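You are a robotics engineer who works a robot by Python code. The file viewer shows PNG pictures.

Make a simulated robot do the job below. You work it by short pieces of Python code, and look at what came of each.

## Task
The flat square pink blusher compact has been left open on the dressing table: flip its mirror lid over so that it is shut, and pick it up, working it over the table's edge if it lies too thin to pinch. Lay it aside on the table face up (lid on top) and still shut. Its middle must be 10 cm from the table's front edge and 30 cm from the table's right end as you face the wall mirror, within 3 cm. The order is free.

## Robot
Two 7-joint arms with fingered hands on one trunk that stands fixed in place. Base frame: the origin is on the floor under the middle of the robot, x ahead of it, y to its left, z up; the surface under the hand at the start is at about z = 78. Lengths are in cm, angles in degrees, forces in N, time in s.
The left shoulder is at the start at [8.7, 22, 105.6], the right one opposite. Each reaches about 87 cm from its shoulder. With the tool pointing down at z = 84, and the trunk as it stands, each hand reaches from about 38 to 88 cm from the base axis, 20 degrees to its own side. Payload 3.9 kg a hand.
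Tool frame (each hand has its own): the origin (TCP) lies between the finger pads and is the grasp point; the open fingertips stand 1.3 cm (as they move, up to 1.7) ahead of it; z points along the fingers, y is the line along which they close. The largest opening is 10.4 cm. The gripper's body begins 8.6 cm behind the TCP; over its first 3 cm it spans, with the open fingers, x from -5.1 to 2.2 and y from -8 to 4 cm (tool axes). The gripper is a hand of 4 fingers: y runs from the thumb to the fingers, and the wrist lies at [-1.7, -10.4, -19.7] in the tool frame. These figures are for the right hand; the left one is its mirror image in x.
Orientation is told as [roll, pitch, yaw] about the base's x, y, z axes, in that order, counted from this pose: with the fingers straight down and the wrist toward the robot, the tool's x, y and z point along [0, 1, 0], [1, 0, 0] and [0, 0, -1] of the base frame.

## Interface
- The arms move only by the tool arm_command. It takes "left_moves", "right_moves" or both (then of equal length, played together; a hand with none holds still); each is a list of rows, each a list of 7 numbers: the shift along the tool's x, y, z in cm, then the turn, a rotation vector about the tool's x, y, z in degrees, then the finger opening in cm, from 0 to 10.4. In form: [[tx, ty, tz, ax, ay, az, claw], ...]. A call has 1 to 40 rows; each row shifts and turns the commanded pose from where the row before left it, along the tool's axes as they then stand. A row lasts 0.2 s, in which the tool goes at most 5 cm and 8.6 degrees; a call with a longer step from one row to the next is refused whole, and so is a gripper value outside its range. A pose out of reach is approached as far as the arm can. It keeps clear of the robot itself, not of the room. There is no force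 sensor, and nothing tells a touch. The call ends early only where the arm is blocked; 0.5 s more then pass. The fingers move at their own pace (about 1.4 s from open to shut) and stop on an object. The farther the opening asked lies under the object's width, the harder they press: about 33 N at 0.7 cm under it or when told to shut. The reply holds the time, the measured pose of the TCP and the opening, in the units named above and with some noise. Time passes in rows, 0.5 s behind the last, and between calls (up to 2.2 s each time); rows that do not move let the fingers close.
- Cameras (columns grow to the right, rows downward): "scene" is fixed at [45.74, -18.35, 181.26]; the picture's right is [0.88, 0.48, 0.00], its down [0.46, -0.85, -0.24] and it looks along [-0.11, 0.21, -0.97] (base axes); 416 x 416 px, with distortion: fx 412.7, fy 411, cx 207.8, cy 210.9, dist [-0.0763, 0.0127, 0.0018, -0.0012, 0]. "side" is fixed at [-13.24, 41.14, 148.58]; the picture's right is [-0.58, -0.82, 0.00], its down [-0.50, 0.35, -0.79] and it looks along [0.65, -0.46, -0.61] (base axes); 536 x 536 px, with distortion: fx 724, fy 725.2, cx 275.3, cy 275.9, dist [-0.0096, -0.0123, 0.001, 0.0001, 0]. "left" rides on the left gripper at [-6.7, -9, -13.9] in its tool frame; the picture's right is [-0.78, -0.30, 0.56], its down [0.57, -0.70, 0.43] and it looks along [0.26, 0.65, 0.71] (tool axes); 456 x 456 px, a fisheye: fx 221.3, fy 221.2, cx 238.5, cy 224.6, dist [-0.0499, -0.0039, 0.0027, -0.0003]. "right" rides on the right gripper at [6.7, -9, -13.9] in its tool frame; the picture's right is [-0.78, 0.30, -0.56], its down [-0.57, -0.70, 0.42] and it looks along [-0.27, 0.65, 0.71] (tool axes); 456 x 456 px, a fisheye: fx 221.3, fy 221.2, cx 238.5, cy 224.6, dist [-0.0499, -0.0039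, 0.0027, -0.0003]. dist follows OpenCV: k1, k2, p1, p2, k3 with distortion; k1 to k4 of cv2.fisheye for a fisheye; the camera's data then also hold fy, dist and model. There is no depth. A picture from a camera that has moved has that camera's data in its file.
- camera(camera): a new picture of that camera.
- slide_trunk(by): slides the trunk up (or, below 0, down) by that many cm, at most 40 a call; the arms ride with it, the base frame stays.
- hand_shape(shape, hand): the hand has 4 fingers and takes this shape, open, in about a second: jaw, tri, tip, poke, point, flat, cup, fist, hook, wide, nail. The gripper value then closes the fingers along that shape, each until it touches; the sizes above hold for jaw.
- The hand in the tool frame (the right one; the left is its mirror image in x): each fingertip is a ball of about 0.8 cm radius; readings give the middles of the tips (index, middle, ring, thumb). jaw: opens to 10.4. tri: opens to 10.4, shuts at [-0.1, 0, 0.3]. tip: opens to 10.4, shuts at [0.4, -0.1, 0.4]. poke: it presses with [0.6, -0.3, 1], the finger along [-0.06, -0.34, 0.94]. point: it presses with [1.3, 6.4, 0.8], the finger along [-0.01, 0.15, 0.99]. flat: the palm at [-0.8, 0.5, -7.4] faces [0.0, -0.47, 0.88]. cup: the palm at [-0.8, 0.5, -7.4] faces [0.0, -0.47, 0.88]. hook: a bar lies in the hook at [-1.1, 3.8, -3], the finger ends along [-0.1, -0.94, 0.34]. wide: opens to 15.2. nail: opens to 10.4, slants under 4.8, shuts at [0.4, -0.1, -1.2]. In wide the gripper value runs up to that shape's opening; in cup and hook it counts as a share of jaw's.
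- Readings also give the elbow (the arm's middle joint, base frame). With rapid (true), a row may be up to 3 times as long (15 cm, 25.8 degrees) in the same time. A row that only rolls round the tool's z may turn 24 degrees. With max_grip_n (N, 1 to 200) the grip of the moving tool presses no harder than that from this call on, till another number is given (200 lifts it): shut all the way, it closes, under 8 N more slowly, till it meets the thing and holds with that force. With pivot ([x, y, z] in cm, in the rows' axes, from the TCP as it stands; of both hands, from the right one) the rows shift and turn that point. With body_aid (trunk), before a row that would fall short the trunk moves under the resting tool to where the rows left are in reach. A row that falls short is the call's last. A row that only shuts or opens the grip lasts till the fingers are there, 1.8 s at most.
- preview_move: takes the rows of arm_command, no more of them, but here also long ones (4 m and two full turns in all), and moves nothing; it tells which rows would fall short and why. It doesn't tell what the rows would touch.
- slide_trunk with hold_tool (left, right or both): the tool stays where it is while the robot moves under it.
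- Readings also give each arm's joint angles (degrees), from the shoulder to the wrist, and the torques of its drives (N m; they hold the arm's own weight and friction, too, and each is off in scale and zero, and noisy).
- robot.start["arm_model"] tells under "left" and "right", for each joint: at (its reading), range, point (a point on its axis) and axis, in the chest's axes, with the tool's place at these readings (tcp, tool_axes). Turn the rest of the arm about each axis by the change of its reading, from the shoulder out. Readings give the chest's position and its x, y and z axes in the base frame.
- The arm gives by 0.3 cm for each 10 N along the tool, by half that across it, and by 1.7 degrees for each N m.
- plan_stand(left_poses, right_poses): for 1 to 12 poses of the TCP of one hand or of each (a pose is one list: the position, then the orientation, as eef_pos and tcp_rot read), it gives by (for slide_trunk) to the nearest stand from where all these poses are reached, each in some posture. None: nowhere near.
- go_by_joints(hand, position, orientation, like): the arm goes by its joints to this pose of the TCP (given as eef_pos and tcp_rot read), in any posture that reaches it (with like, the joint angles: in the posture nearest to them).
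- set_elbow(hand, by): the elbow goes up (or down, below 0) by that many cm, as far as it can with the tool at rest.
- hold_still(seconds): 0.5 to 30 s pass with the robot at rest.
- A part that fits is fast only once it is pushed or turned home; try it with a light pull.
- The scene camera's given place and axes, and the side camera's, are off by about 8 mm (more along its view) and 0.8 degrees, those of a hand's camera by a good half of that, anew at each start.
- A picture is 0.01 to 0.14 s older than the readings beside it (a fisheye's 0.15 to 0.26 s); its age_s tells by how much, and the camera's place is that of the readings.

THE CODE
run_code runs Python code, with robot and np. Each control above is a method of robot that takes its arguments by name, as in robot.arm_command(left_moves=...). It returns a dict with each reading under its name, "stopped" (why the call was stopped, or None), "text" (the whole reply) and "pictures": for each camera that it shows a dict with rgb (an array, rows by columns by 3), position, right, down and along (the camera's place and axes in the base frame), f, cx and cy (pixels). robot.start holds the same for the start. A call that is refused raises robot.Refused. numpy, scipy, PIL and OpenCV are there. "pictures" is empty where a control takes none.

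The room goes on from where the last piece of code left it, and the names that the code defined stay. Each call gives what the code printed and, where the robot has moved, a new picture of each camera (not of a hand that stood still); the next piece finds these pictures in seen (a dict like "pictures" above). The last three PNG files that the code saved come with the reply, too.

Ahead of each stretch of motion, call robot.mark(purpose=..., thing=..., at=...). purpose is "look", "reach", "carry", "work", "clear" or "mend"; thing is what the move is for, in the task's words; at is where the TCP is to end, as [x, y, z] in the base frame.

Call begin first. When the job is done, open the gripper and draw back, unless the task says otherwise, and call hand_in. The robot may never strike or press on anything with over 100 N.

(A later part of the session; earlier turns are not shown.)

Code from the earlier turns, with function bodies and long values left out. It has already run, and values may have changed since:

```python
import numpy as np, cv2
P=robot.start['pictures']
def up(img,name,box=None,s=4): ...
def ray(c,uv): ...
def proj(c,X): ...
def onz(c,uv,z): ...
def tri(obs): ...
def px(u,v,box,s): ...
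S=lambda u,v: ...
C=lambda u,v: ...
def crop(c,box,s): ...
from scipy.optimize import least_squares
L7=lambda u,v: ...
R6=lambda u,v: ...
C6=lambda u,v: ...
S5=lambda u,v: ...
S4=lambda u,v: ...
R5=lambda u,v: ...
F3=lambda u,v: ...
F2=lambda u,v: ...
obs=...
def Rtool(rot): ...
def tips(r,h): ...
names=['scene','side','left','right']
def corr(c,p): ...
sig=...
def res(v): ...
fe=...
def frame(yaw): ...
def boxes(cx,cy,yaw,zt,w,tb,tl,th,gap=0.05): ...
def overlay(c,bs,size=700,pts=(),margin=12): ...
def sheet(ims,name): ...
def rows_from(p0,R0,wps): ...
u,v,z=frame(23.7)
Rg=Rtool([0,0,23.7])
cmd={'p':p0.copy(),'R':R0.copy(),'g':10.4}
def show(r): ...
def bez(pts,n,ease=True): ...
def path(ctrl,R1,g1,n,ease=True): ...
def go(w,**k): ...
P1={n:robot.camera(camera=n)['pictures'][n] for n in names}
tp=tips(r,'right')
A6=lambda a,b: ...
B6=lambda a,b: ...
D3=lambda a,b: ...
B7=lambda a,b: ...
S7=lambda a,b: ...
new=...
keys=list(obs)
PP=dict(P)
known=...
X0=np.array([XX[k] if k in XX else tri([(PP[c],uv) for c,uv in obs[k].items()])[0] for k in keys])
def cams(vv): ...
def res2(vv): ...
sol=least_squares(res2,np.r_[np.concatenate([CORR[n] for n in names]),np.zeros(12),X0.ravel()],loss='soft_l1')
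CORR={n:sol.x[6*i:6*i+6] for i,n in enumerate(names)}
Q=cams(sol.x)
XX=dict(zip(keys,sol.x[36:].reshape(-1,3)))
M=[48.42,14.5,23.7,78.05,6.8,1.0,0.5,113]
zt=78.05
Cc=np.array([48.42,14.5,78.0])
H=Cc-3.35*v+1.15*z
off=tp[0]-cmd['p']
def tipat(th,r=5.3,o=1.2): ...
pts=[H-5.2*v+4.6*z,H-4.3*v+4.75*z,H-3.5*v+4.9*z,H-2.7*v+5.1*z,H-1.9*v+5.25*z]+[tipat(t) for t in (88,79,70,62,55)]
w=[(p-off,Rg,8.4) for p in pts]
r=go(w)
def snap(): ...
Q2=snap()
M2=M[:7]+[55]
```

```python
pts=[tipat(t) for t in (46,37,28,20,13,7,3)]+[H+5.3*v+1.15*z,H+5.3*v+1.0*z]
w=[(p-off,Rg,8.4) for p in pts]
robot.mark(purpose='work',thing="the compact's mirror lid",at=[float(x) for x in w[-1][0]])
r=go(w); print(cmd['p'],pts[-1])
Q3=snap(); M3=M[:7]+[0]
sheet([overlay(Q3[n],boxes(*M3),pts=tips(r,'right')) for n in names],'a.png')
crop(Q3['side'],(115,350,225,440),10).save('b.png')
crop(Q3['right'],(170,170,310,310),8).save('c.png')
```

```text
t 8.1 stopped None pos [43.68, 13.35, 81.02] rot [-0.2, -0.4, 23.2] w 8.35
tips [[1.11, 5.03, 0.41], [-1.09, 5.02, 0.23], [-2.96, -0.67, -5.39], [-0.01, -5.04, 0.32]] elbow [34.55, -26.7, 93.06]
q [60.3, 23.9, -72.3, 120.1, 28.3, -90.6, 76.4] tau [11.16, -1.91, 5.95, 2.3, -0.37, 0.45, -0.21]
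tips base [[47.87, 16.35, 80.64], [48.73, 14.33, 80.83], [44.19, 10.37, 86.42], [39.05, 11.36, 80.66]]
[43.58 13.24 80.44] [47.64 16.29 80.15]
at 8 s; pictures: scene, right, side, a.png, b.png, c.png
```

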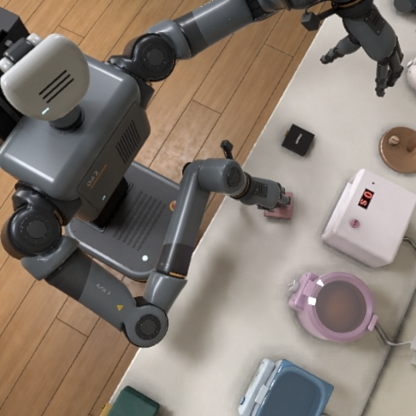

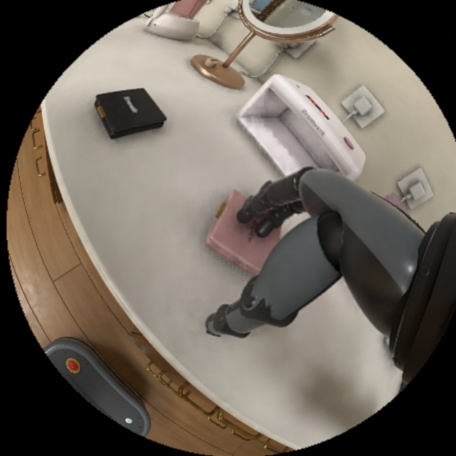

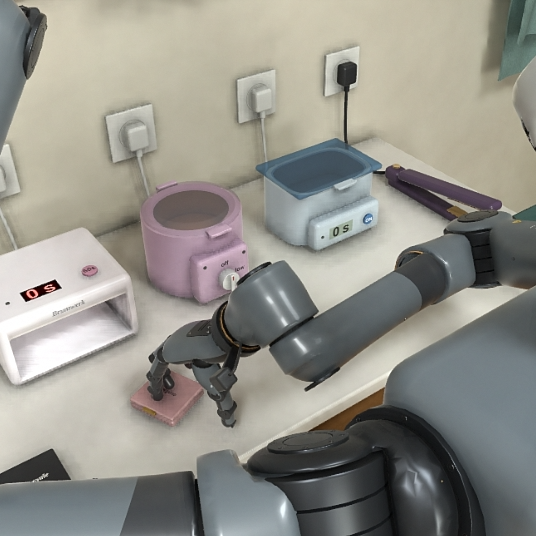

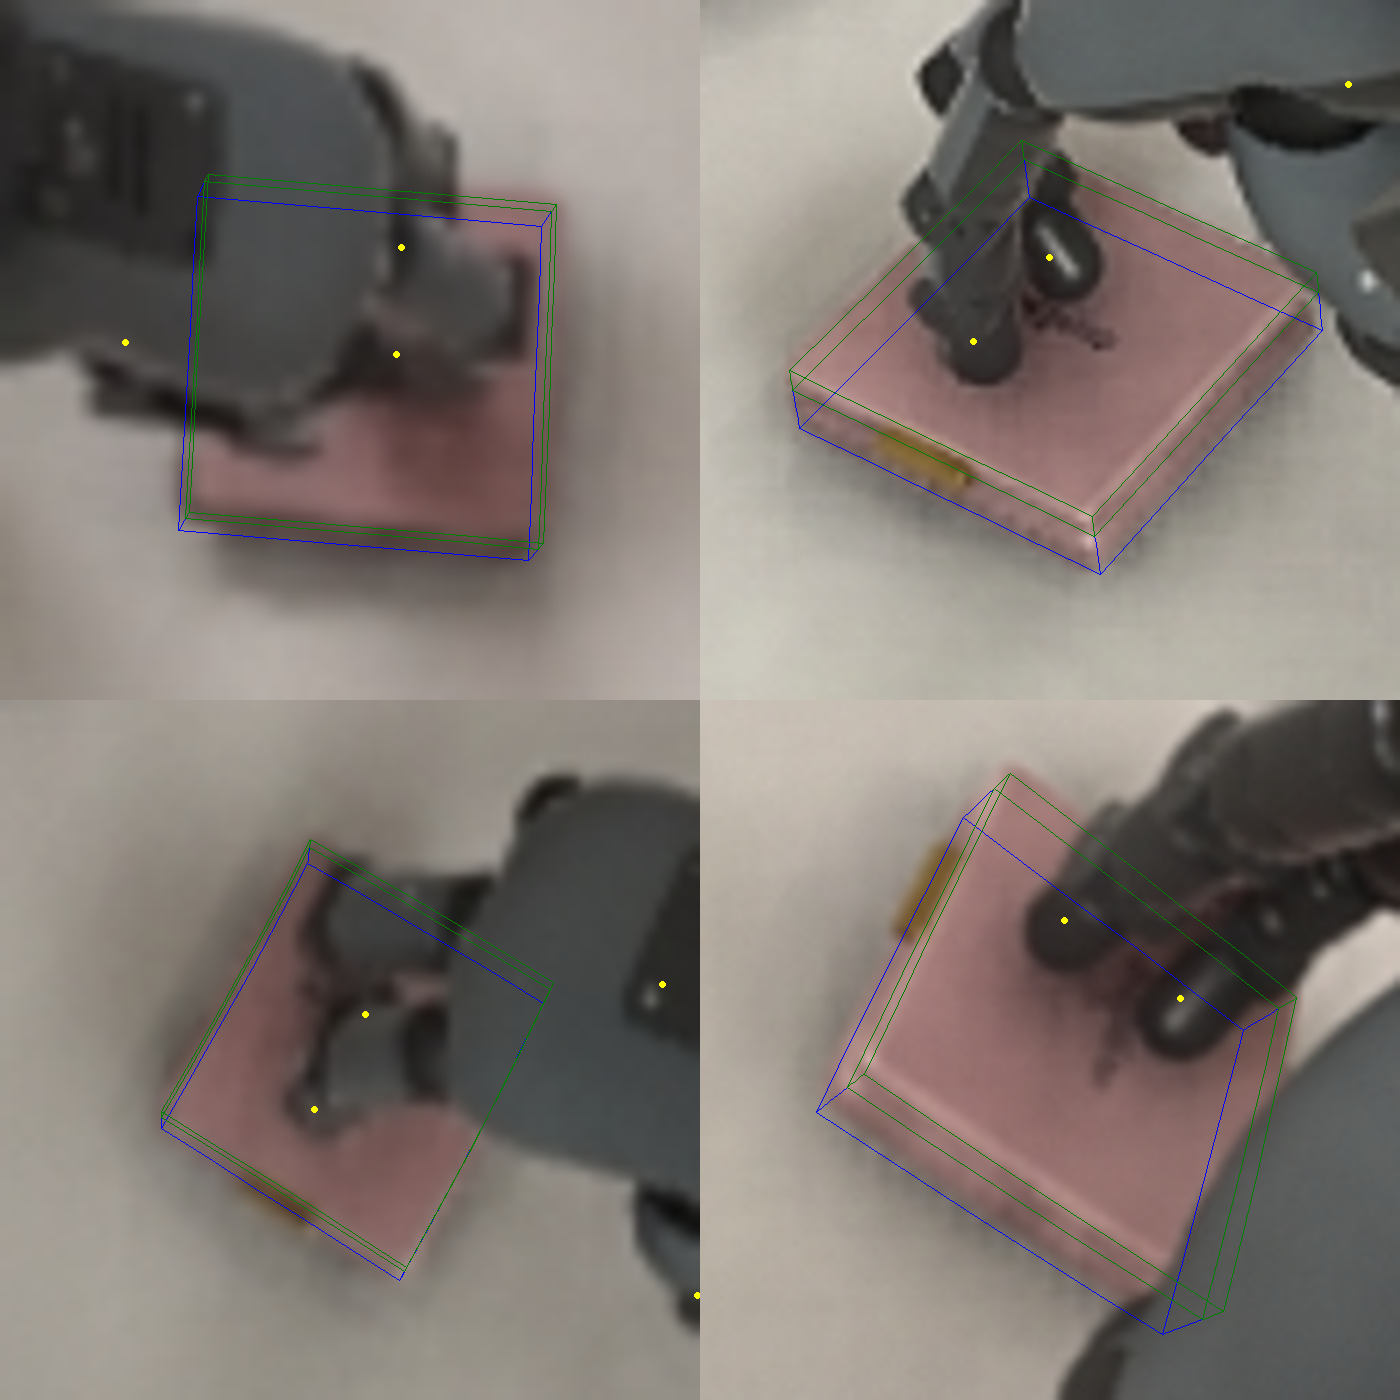

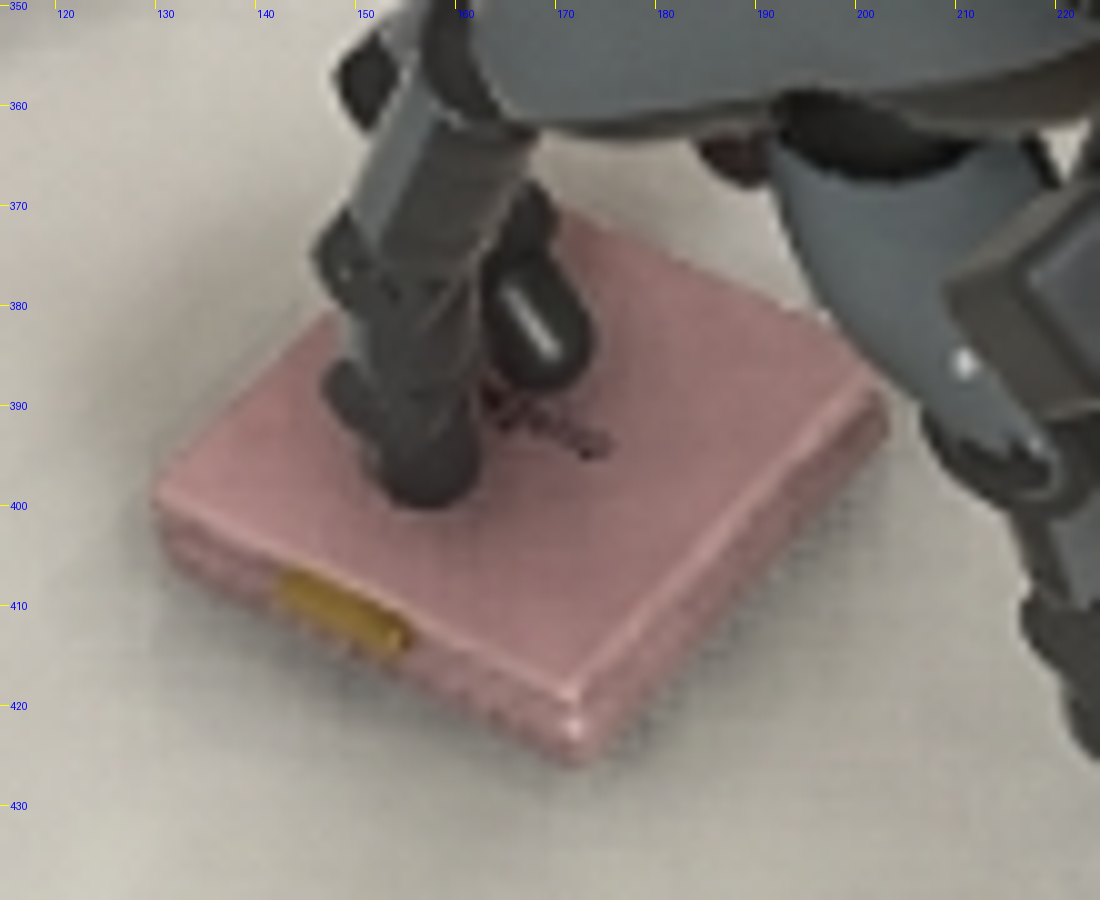

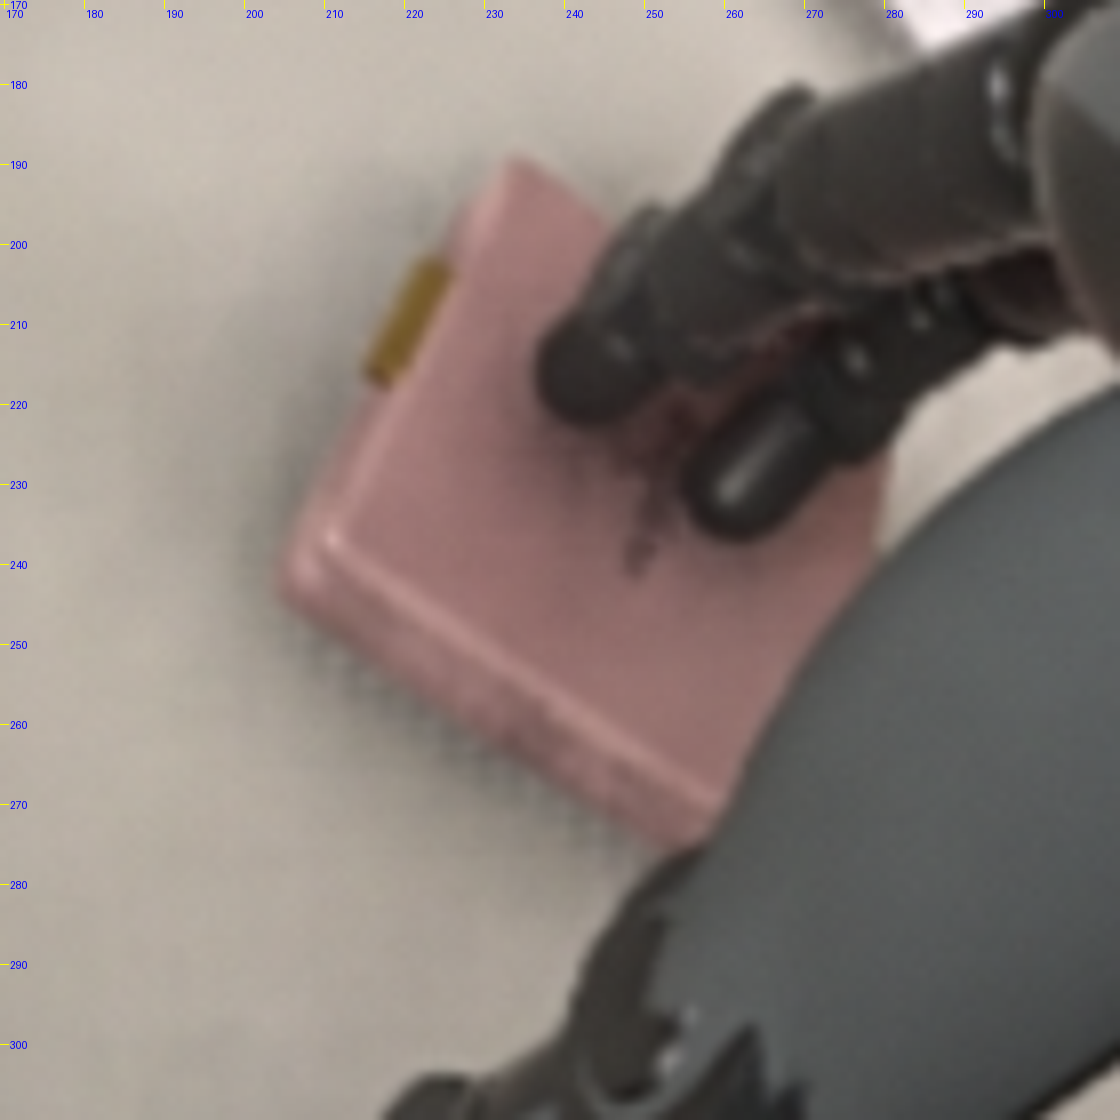

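```python
G=np.array([48.5,14.55,79.7]); s0=cmd['p'].copy(); dd=G-s0; dd[2]=0
prof=[(0,81.2),(0.08,82.0),(0.3,82.5),(0.6,82.6),(0.86,82.3),(0.98,81.7),(1,81.0),(1,80.4),(1,80.0),(1,79.7)]
w=[(np.array([*(s0+a*dd)[:2],h]),Rg,8.4) for a,h in prof]
robot.mark(purpose='reach',thing='the pink blusher compact',at=[float(x) for x in G])
r=go(w)
Q4=snap()
sheet([overlay(Q4[n],boxes(*M3),pts=tips(r,'right'),margin=22) for n in names],'a.png')
crop(Q4['side'],(110,330,240,440),9).save('b.png')
crop(Q4['right'],(180,170,310,360),6).save('c.png')
```

```text
t 10.5 stopped None pos [48.66, 14.53, 79.8] rot [-0.2, 0.2, 23.4] w 8.41
tips [[1.11, 5.03, 0.41], [-1.06, 4.94, 0.51], [-2.96, -0.67, -5.39], [-0.01, -5.04, 0.32]] elbow [35.23, -25.3, 93.62]
q [62.5, 21.9, -71.1, 109.6, 31.2, -84.1, 71.8] tau [14.83, -1.5, 9.5, 2.71, -1.56, 0.27, -0.27]
tips base [[52.83, 17.54, 79.37], [53.61, 15.52, 79.28], [49.23, 11.57, 85.2], [44.04, 12.52, 79.5]]
at 11 s; pictures: scene, right, side, a.png, b.png, c.png
```

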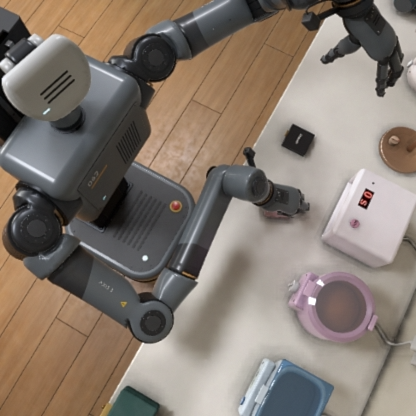

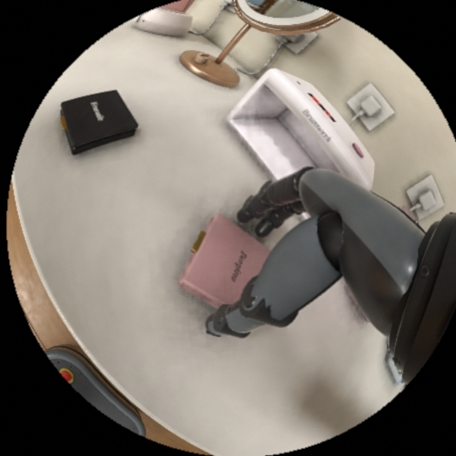

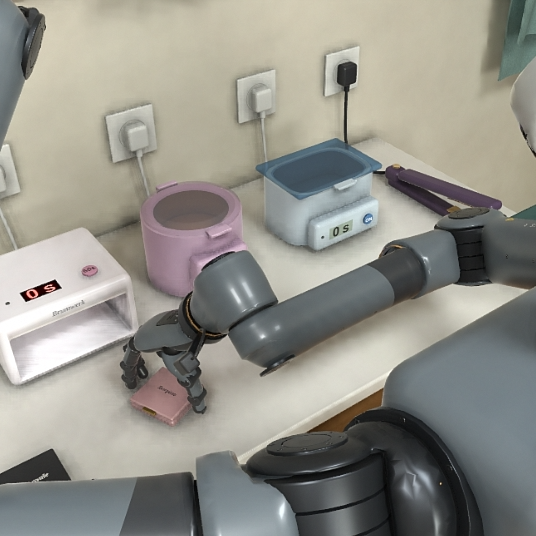

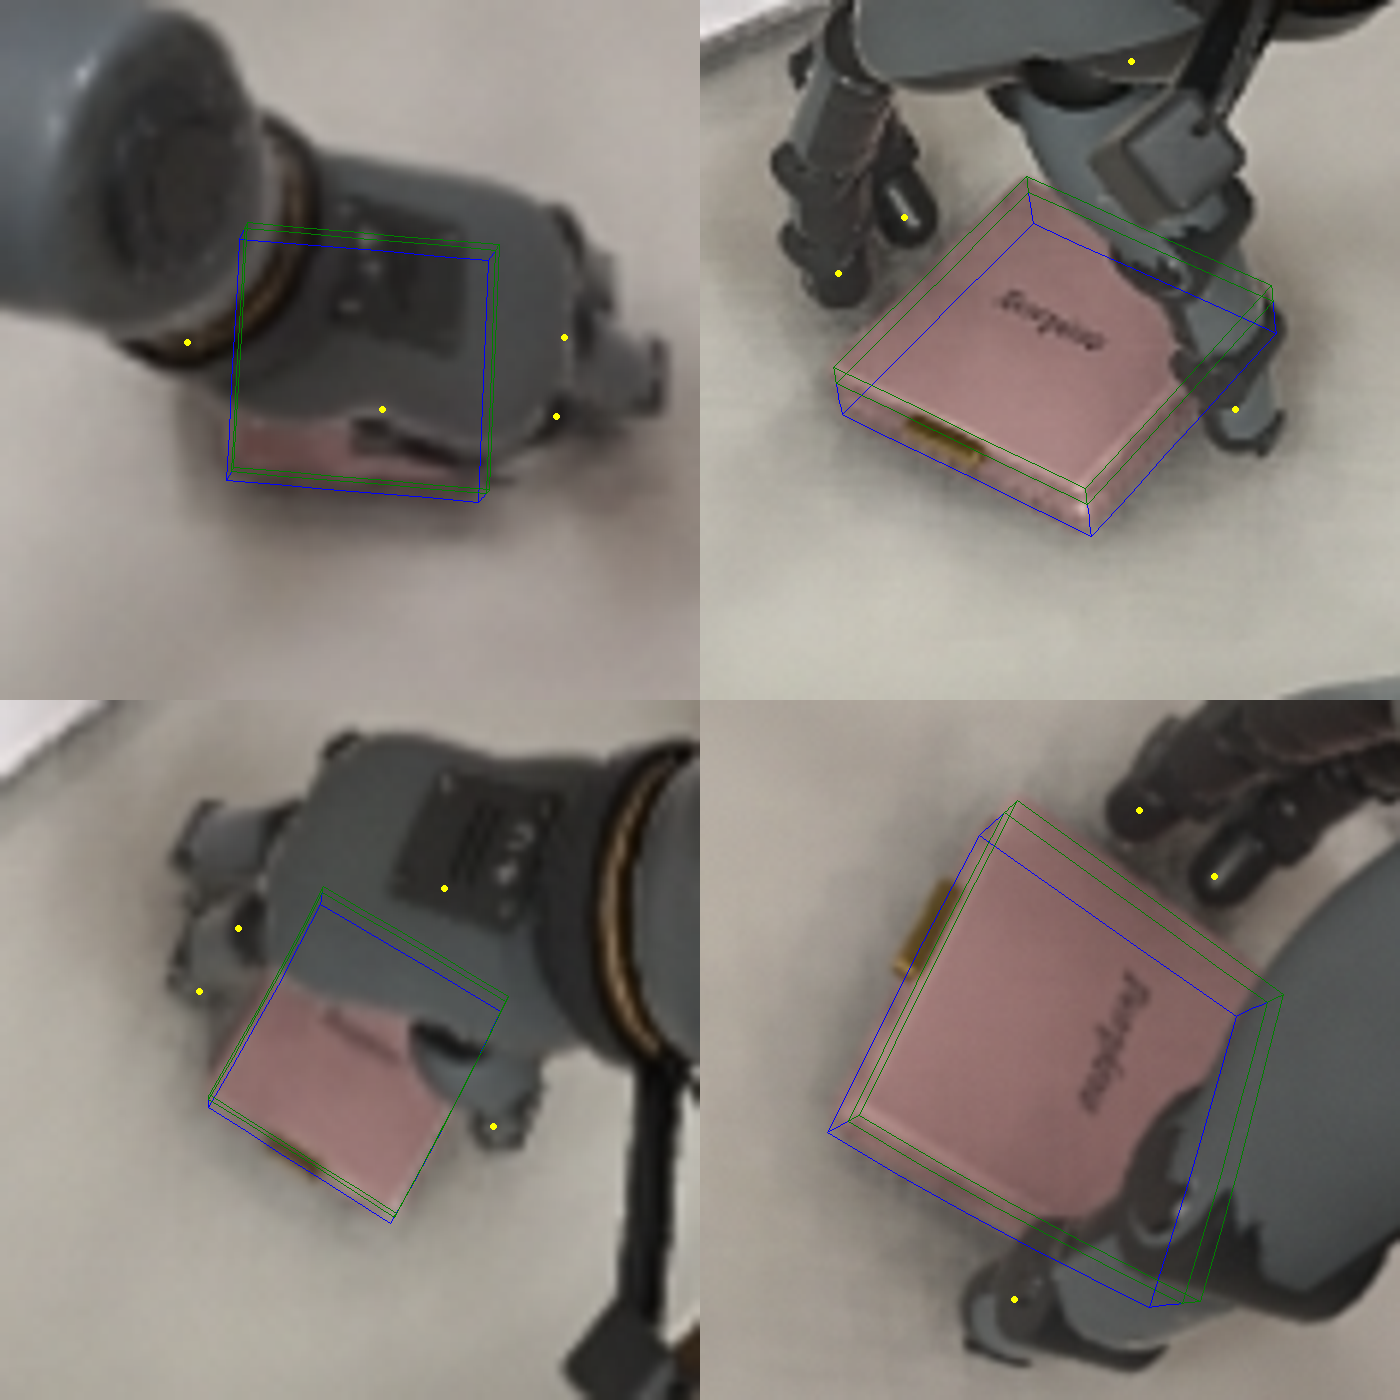

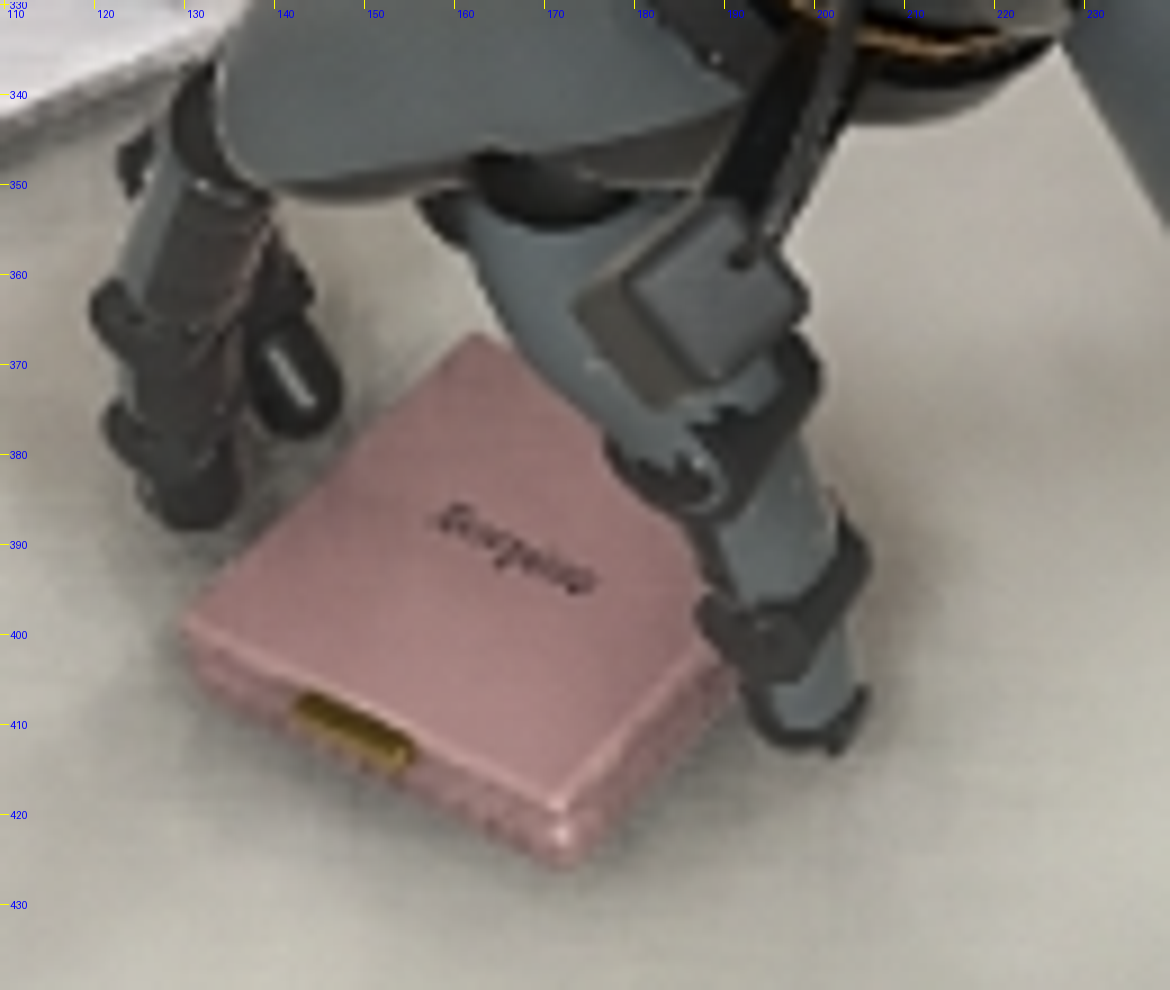

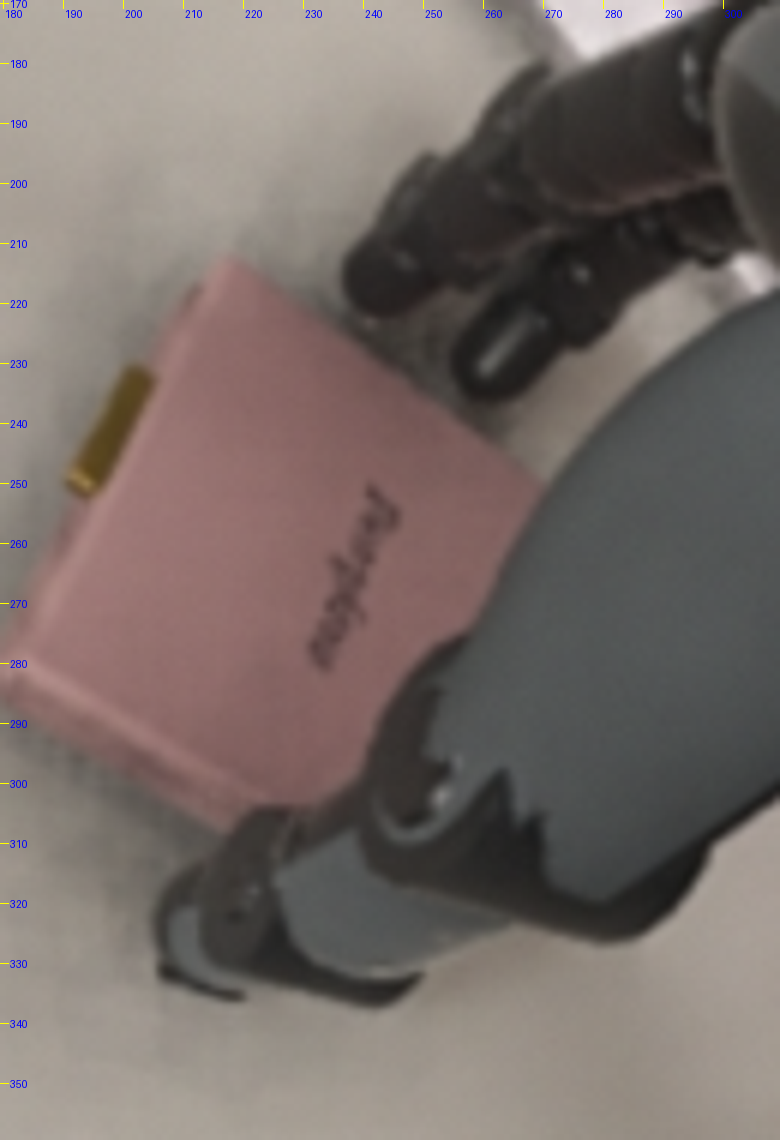

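```python
G=np.array([48.42,14.55,79.42])
robot.mark(purpose='reach',thing='the pink blusher compact',at=[float(x) for x in G])
w=[(G,Rg,8.0),(G,Rg,5.6),(G,Rg,5.6)]
r=go(w,max_grip_n=10)
Q5=snap()
sheet([overlay(Q5[n],boxes(*M3),pts=tips(r,'right'),margin=22) for n in names],'a.png')
crop(Q5['side'],(110,330,240,440),9).save('b.png')
crop(Q5['right'],(170,170,310,360),6).save('c.png')
```

```text
t 12.2 stopped None pos [48.46, 14.66, 79.47] rot [-0.2, 0.3, 23.4] w 6.46
tips [[1.11, 4.13, 0.39], [-1.09, 4.16, 0.37], [-3.03, -0.71, -6.05], [0.04, -4.13, 0.31]] elbow [35.05, -24.99, 93.51]
q [62.3, 21.8, -71.4, 109.5, 30.8, -84.0, 72.0] tau [14.85, -1.3, 9.26, 2.57, -1.63, 0.39, -0.22]
tips base [[51.81, 17.32, 79.05], [52.71, 15.31, 79.08], [49.03, 11.63, 85.53], [44.65, 13.05, 79.18]]
at 12 s; pictures: scene, right, side, a.png, b.png, c.png
```

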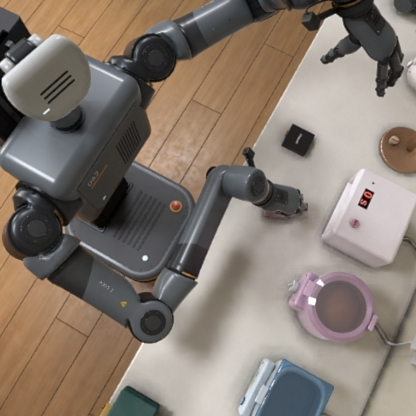

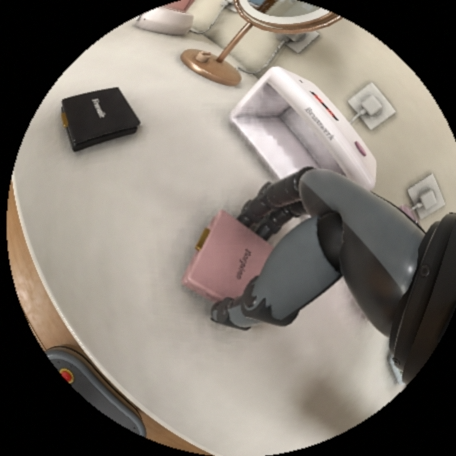

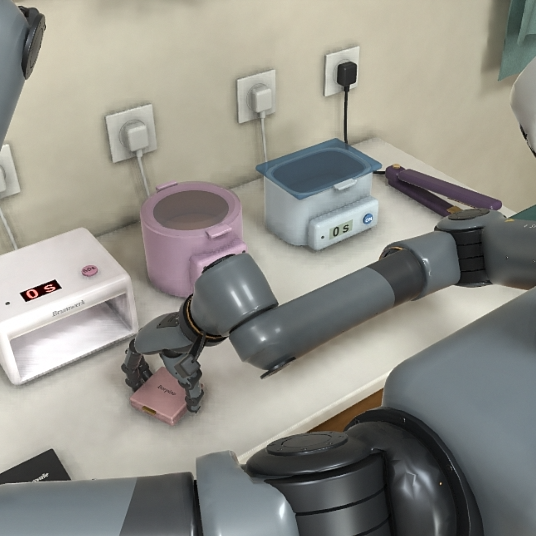

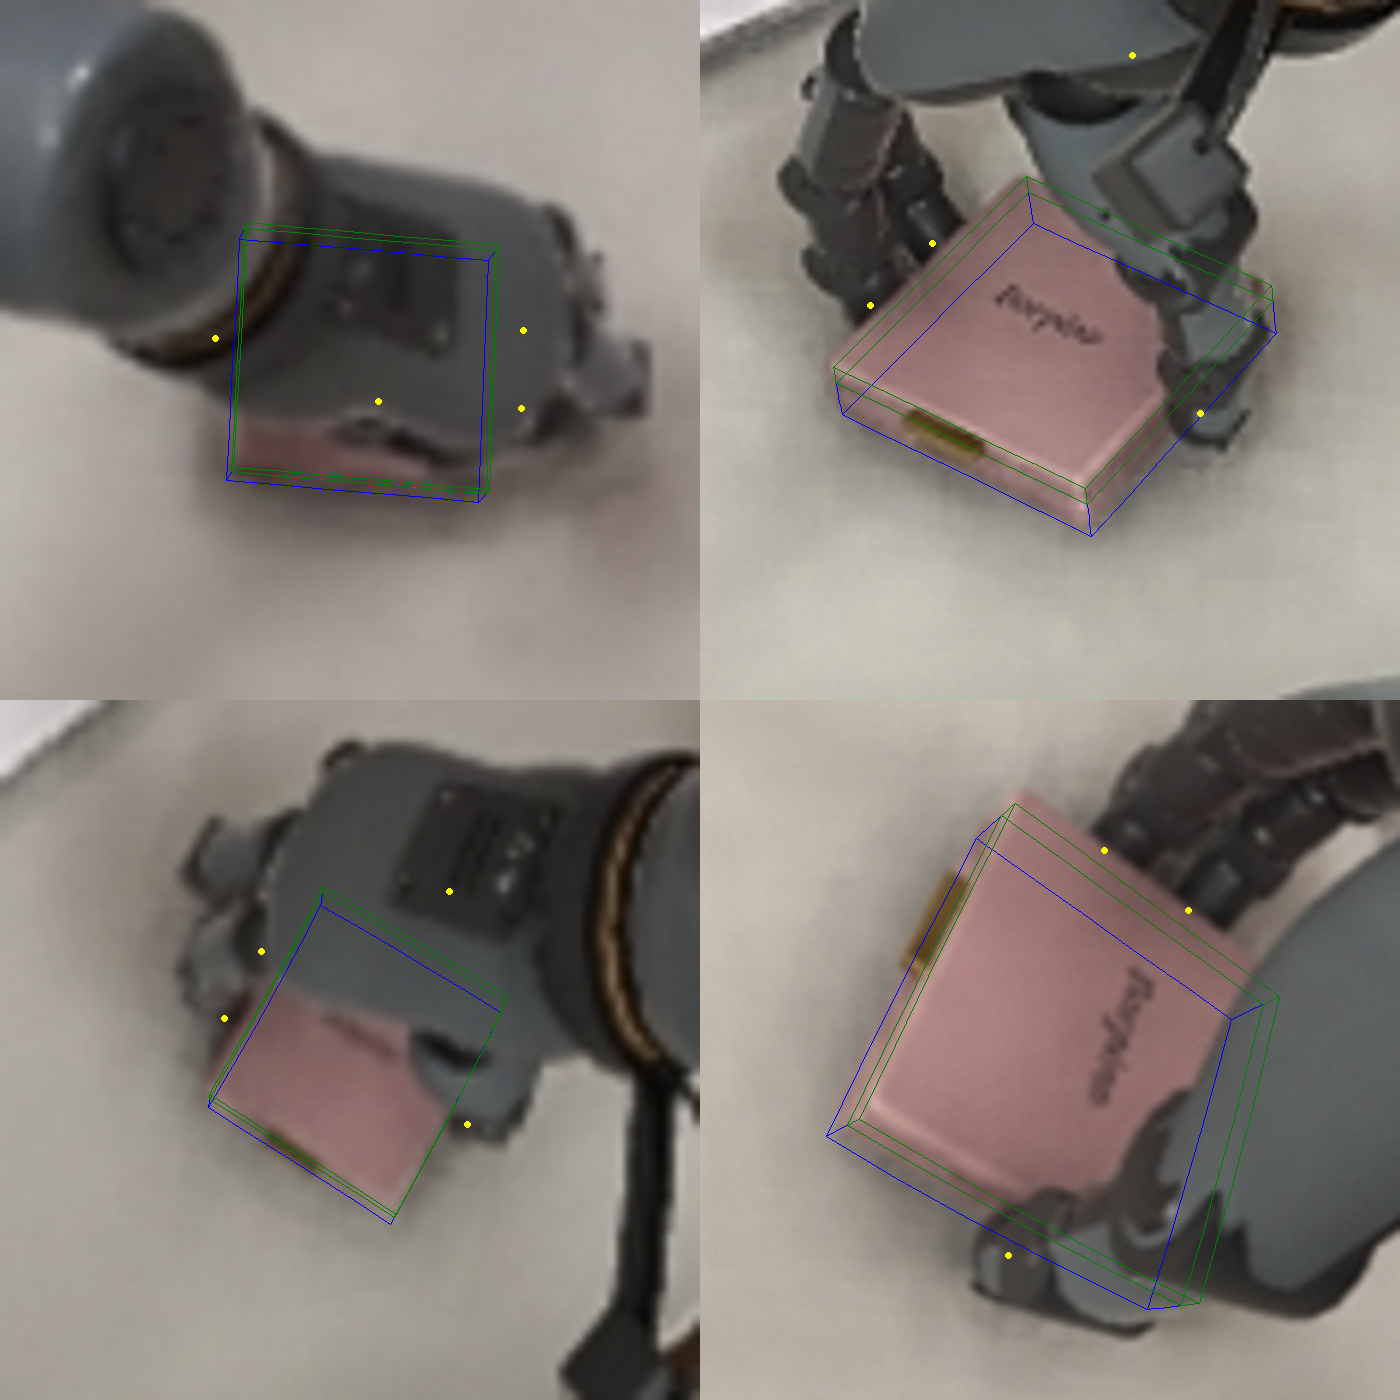

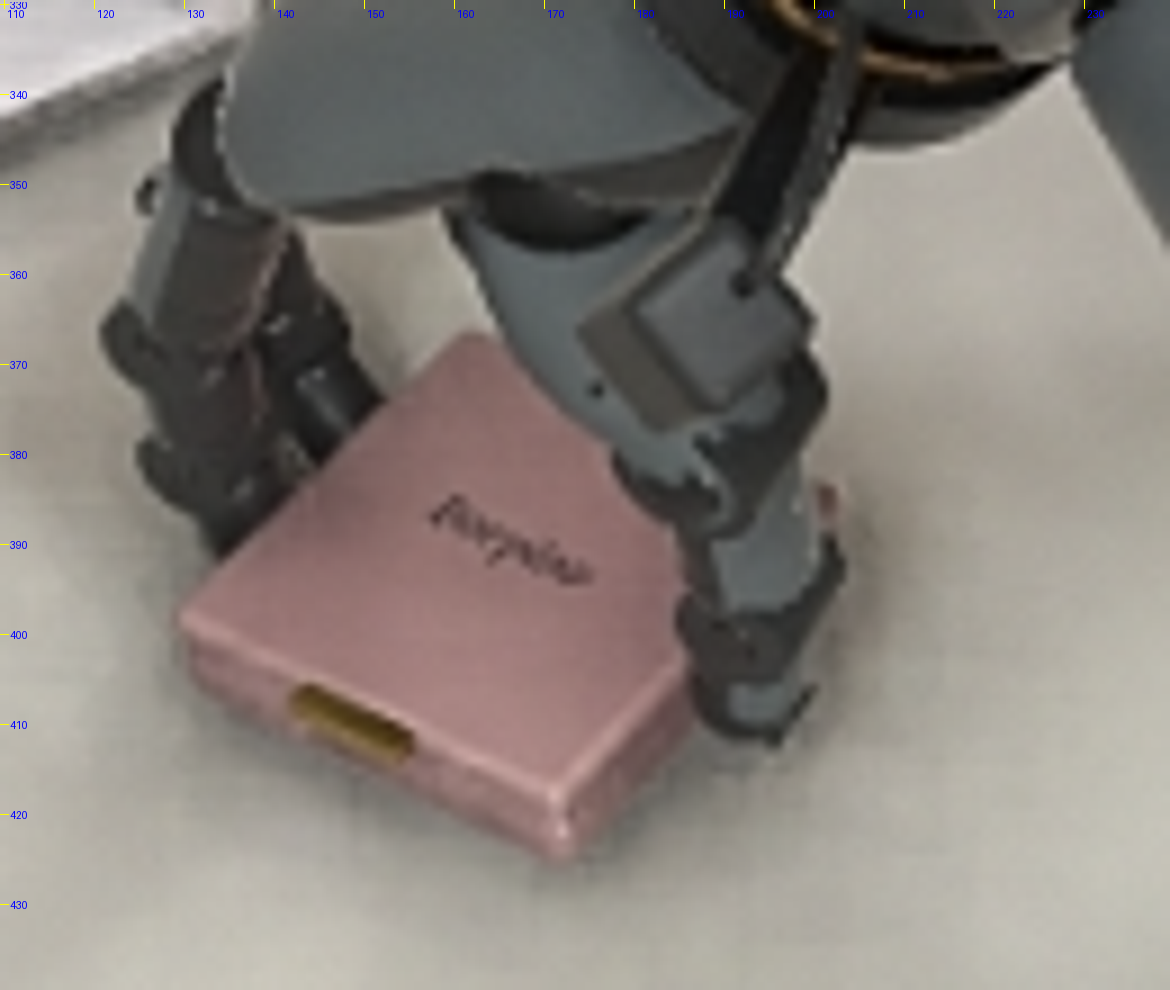

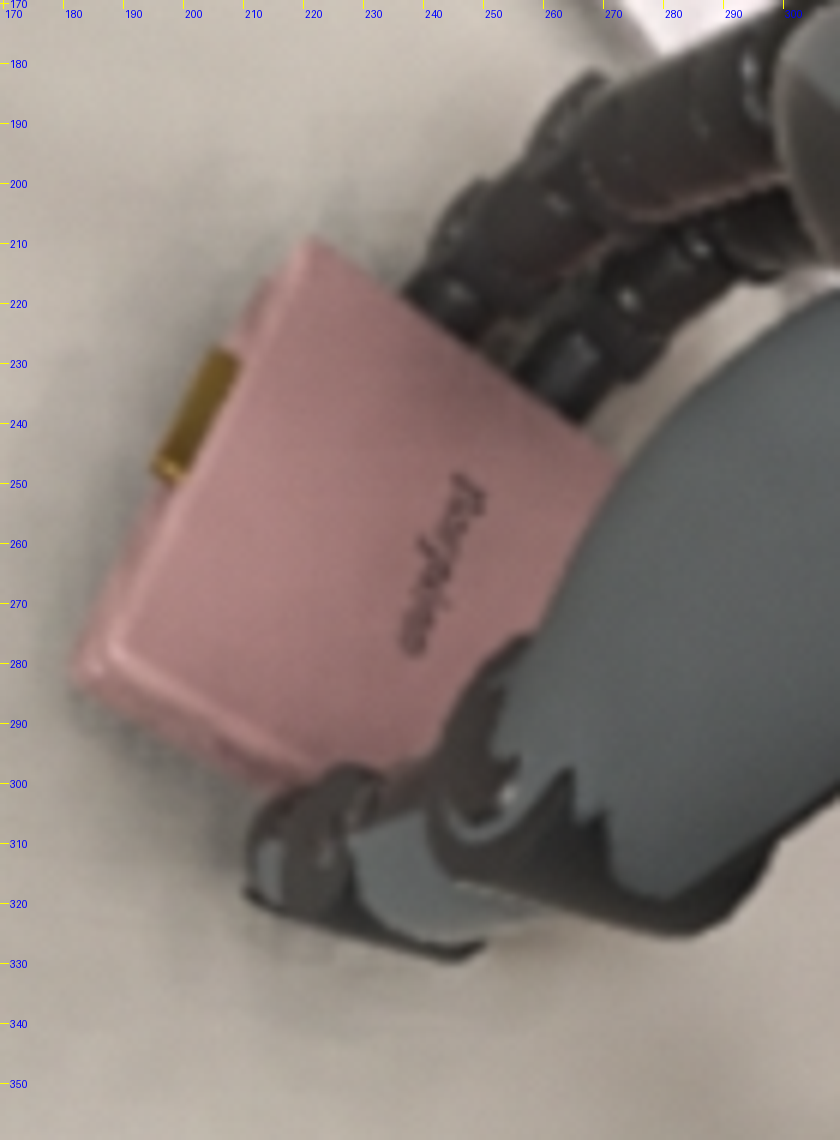

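```python
w=[(G+h*z,Rg,5.6) for h in (0.4,1.1,2.0,3.0)]
robot.mark(purpose='carry',thing='the pink blusher compact',at=[float(x) for x in w[-1][0]])
r=go(w)
Q6=snap(); M6=[48.47,14.58,23.7,81.05,6.8,1.0,0.5,0]
sheet([overlay(Q6[n],boxes(*M6),pts=tips(r,'right'),margin=22) for n in names],'a.png')
crop(Q6['side'],(105,315,235,435),9).save('b.png')
crop(Q6['right'],(170,170,310,360),6).save('c.png')
```

```text
t 13.5 stopped None pos [48.37, 14.61, 82.52] rot [-0.1, 0.2, 23.5] w 6.51
tips [[1.11, 4.13, 0.39], [-1.09, 4.16, 0.37], [-3.04, -0.51, -6.42], [0.15, -4.09, 0.3]] elbow [35.38, -25.38, 94.75]
q [64.5, 22.2, -68.7, 111.1, 33.9, -86.7, 71.3] tau [15.06, -0.47, 9.45, 2.1, -1.62, 0.29, -0.22]
tips base [[51.71, 17.27, 82.11], [52.62, 15.27, 82.14], [49.13, 11.64, 88.95], [44.56, 13.12, 82.23]]
at 13 s; pictures: scene, right, side, a.png, b.png, c.png
```

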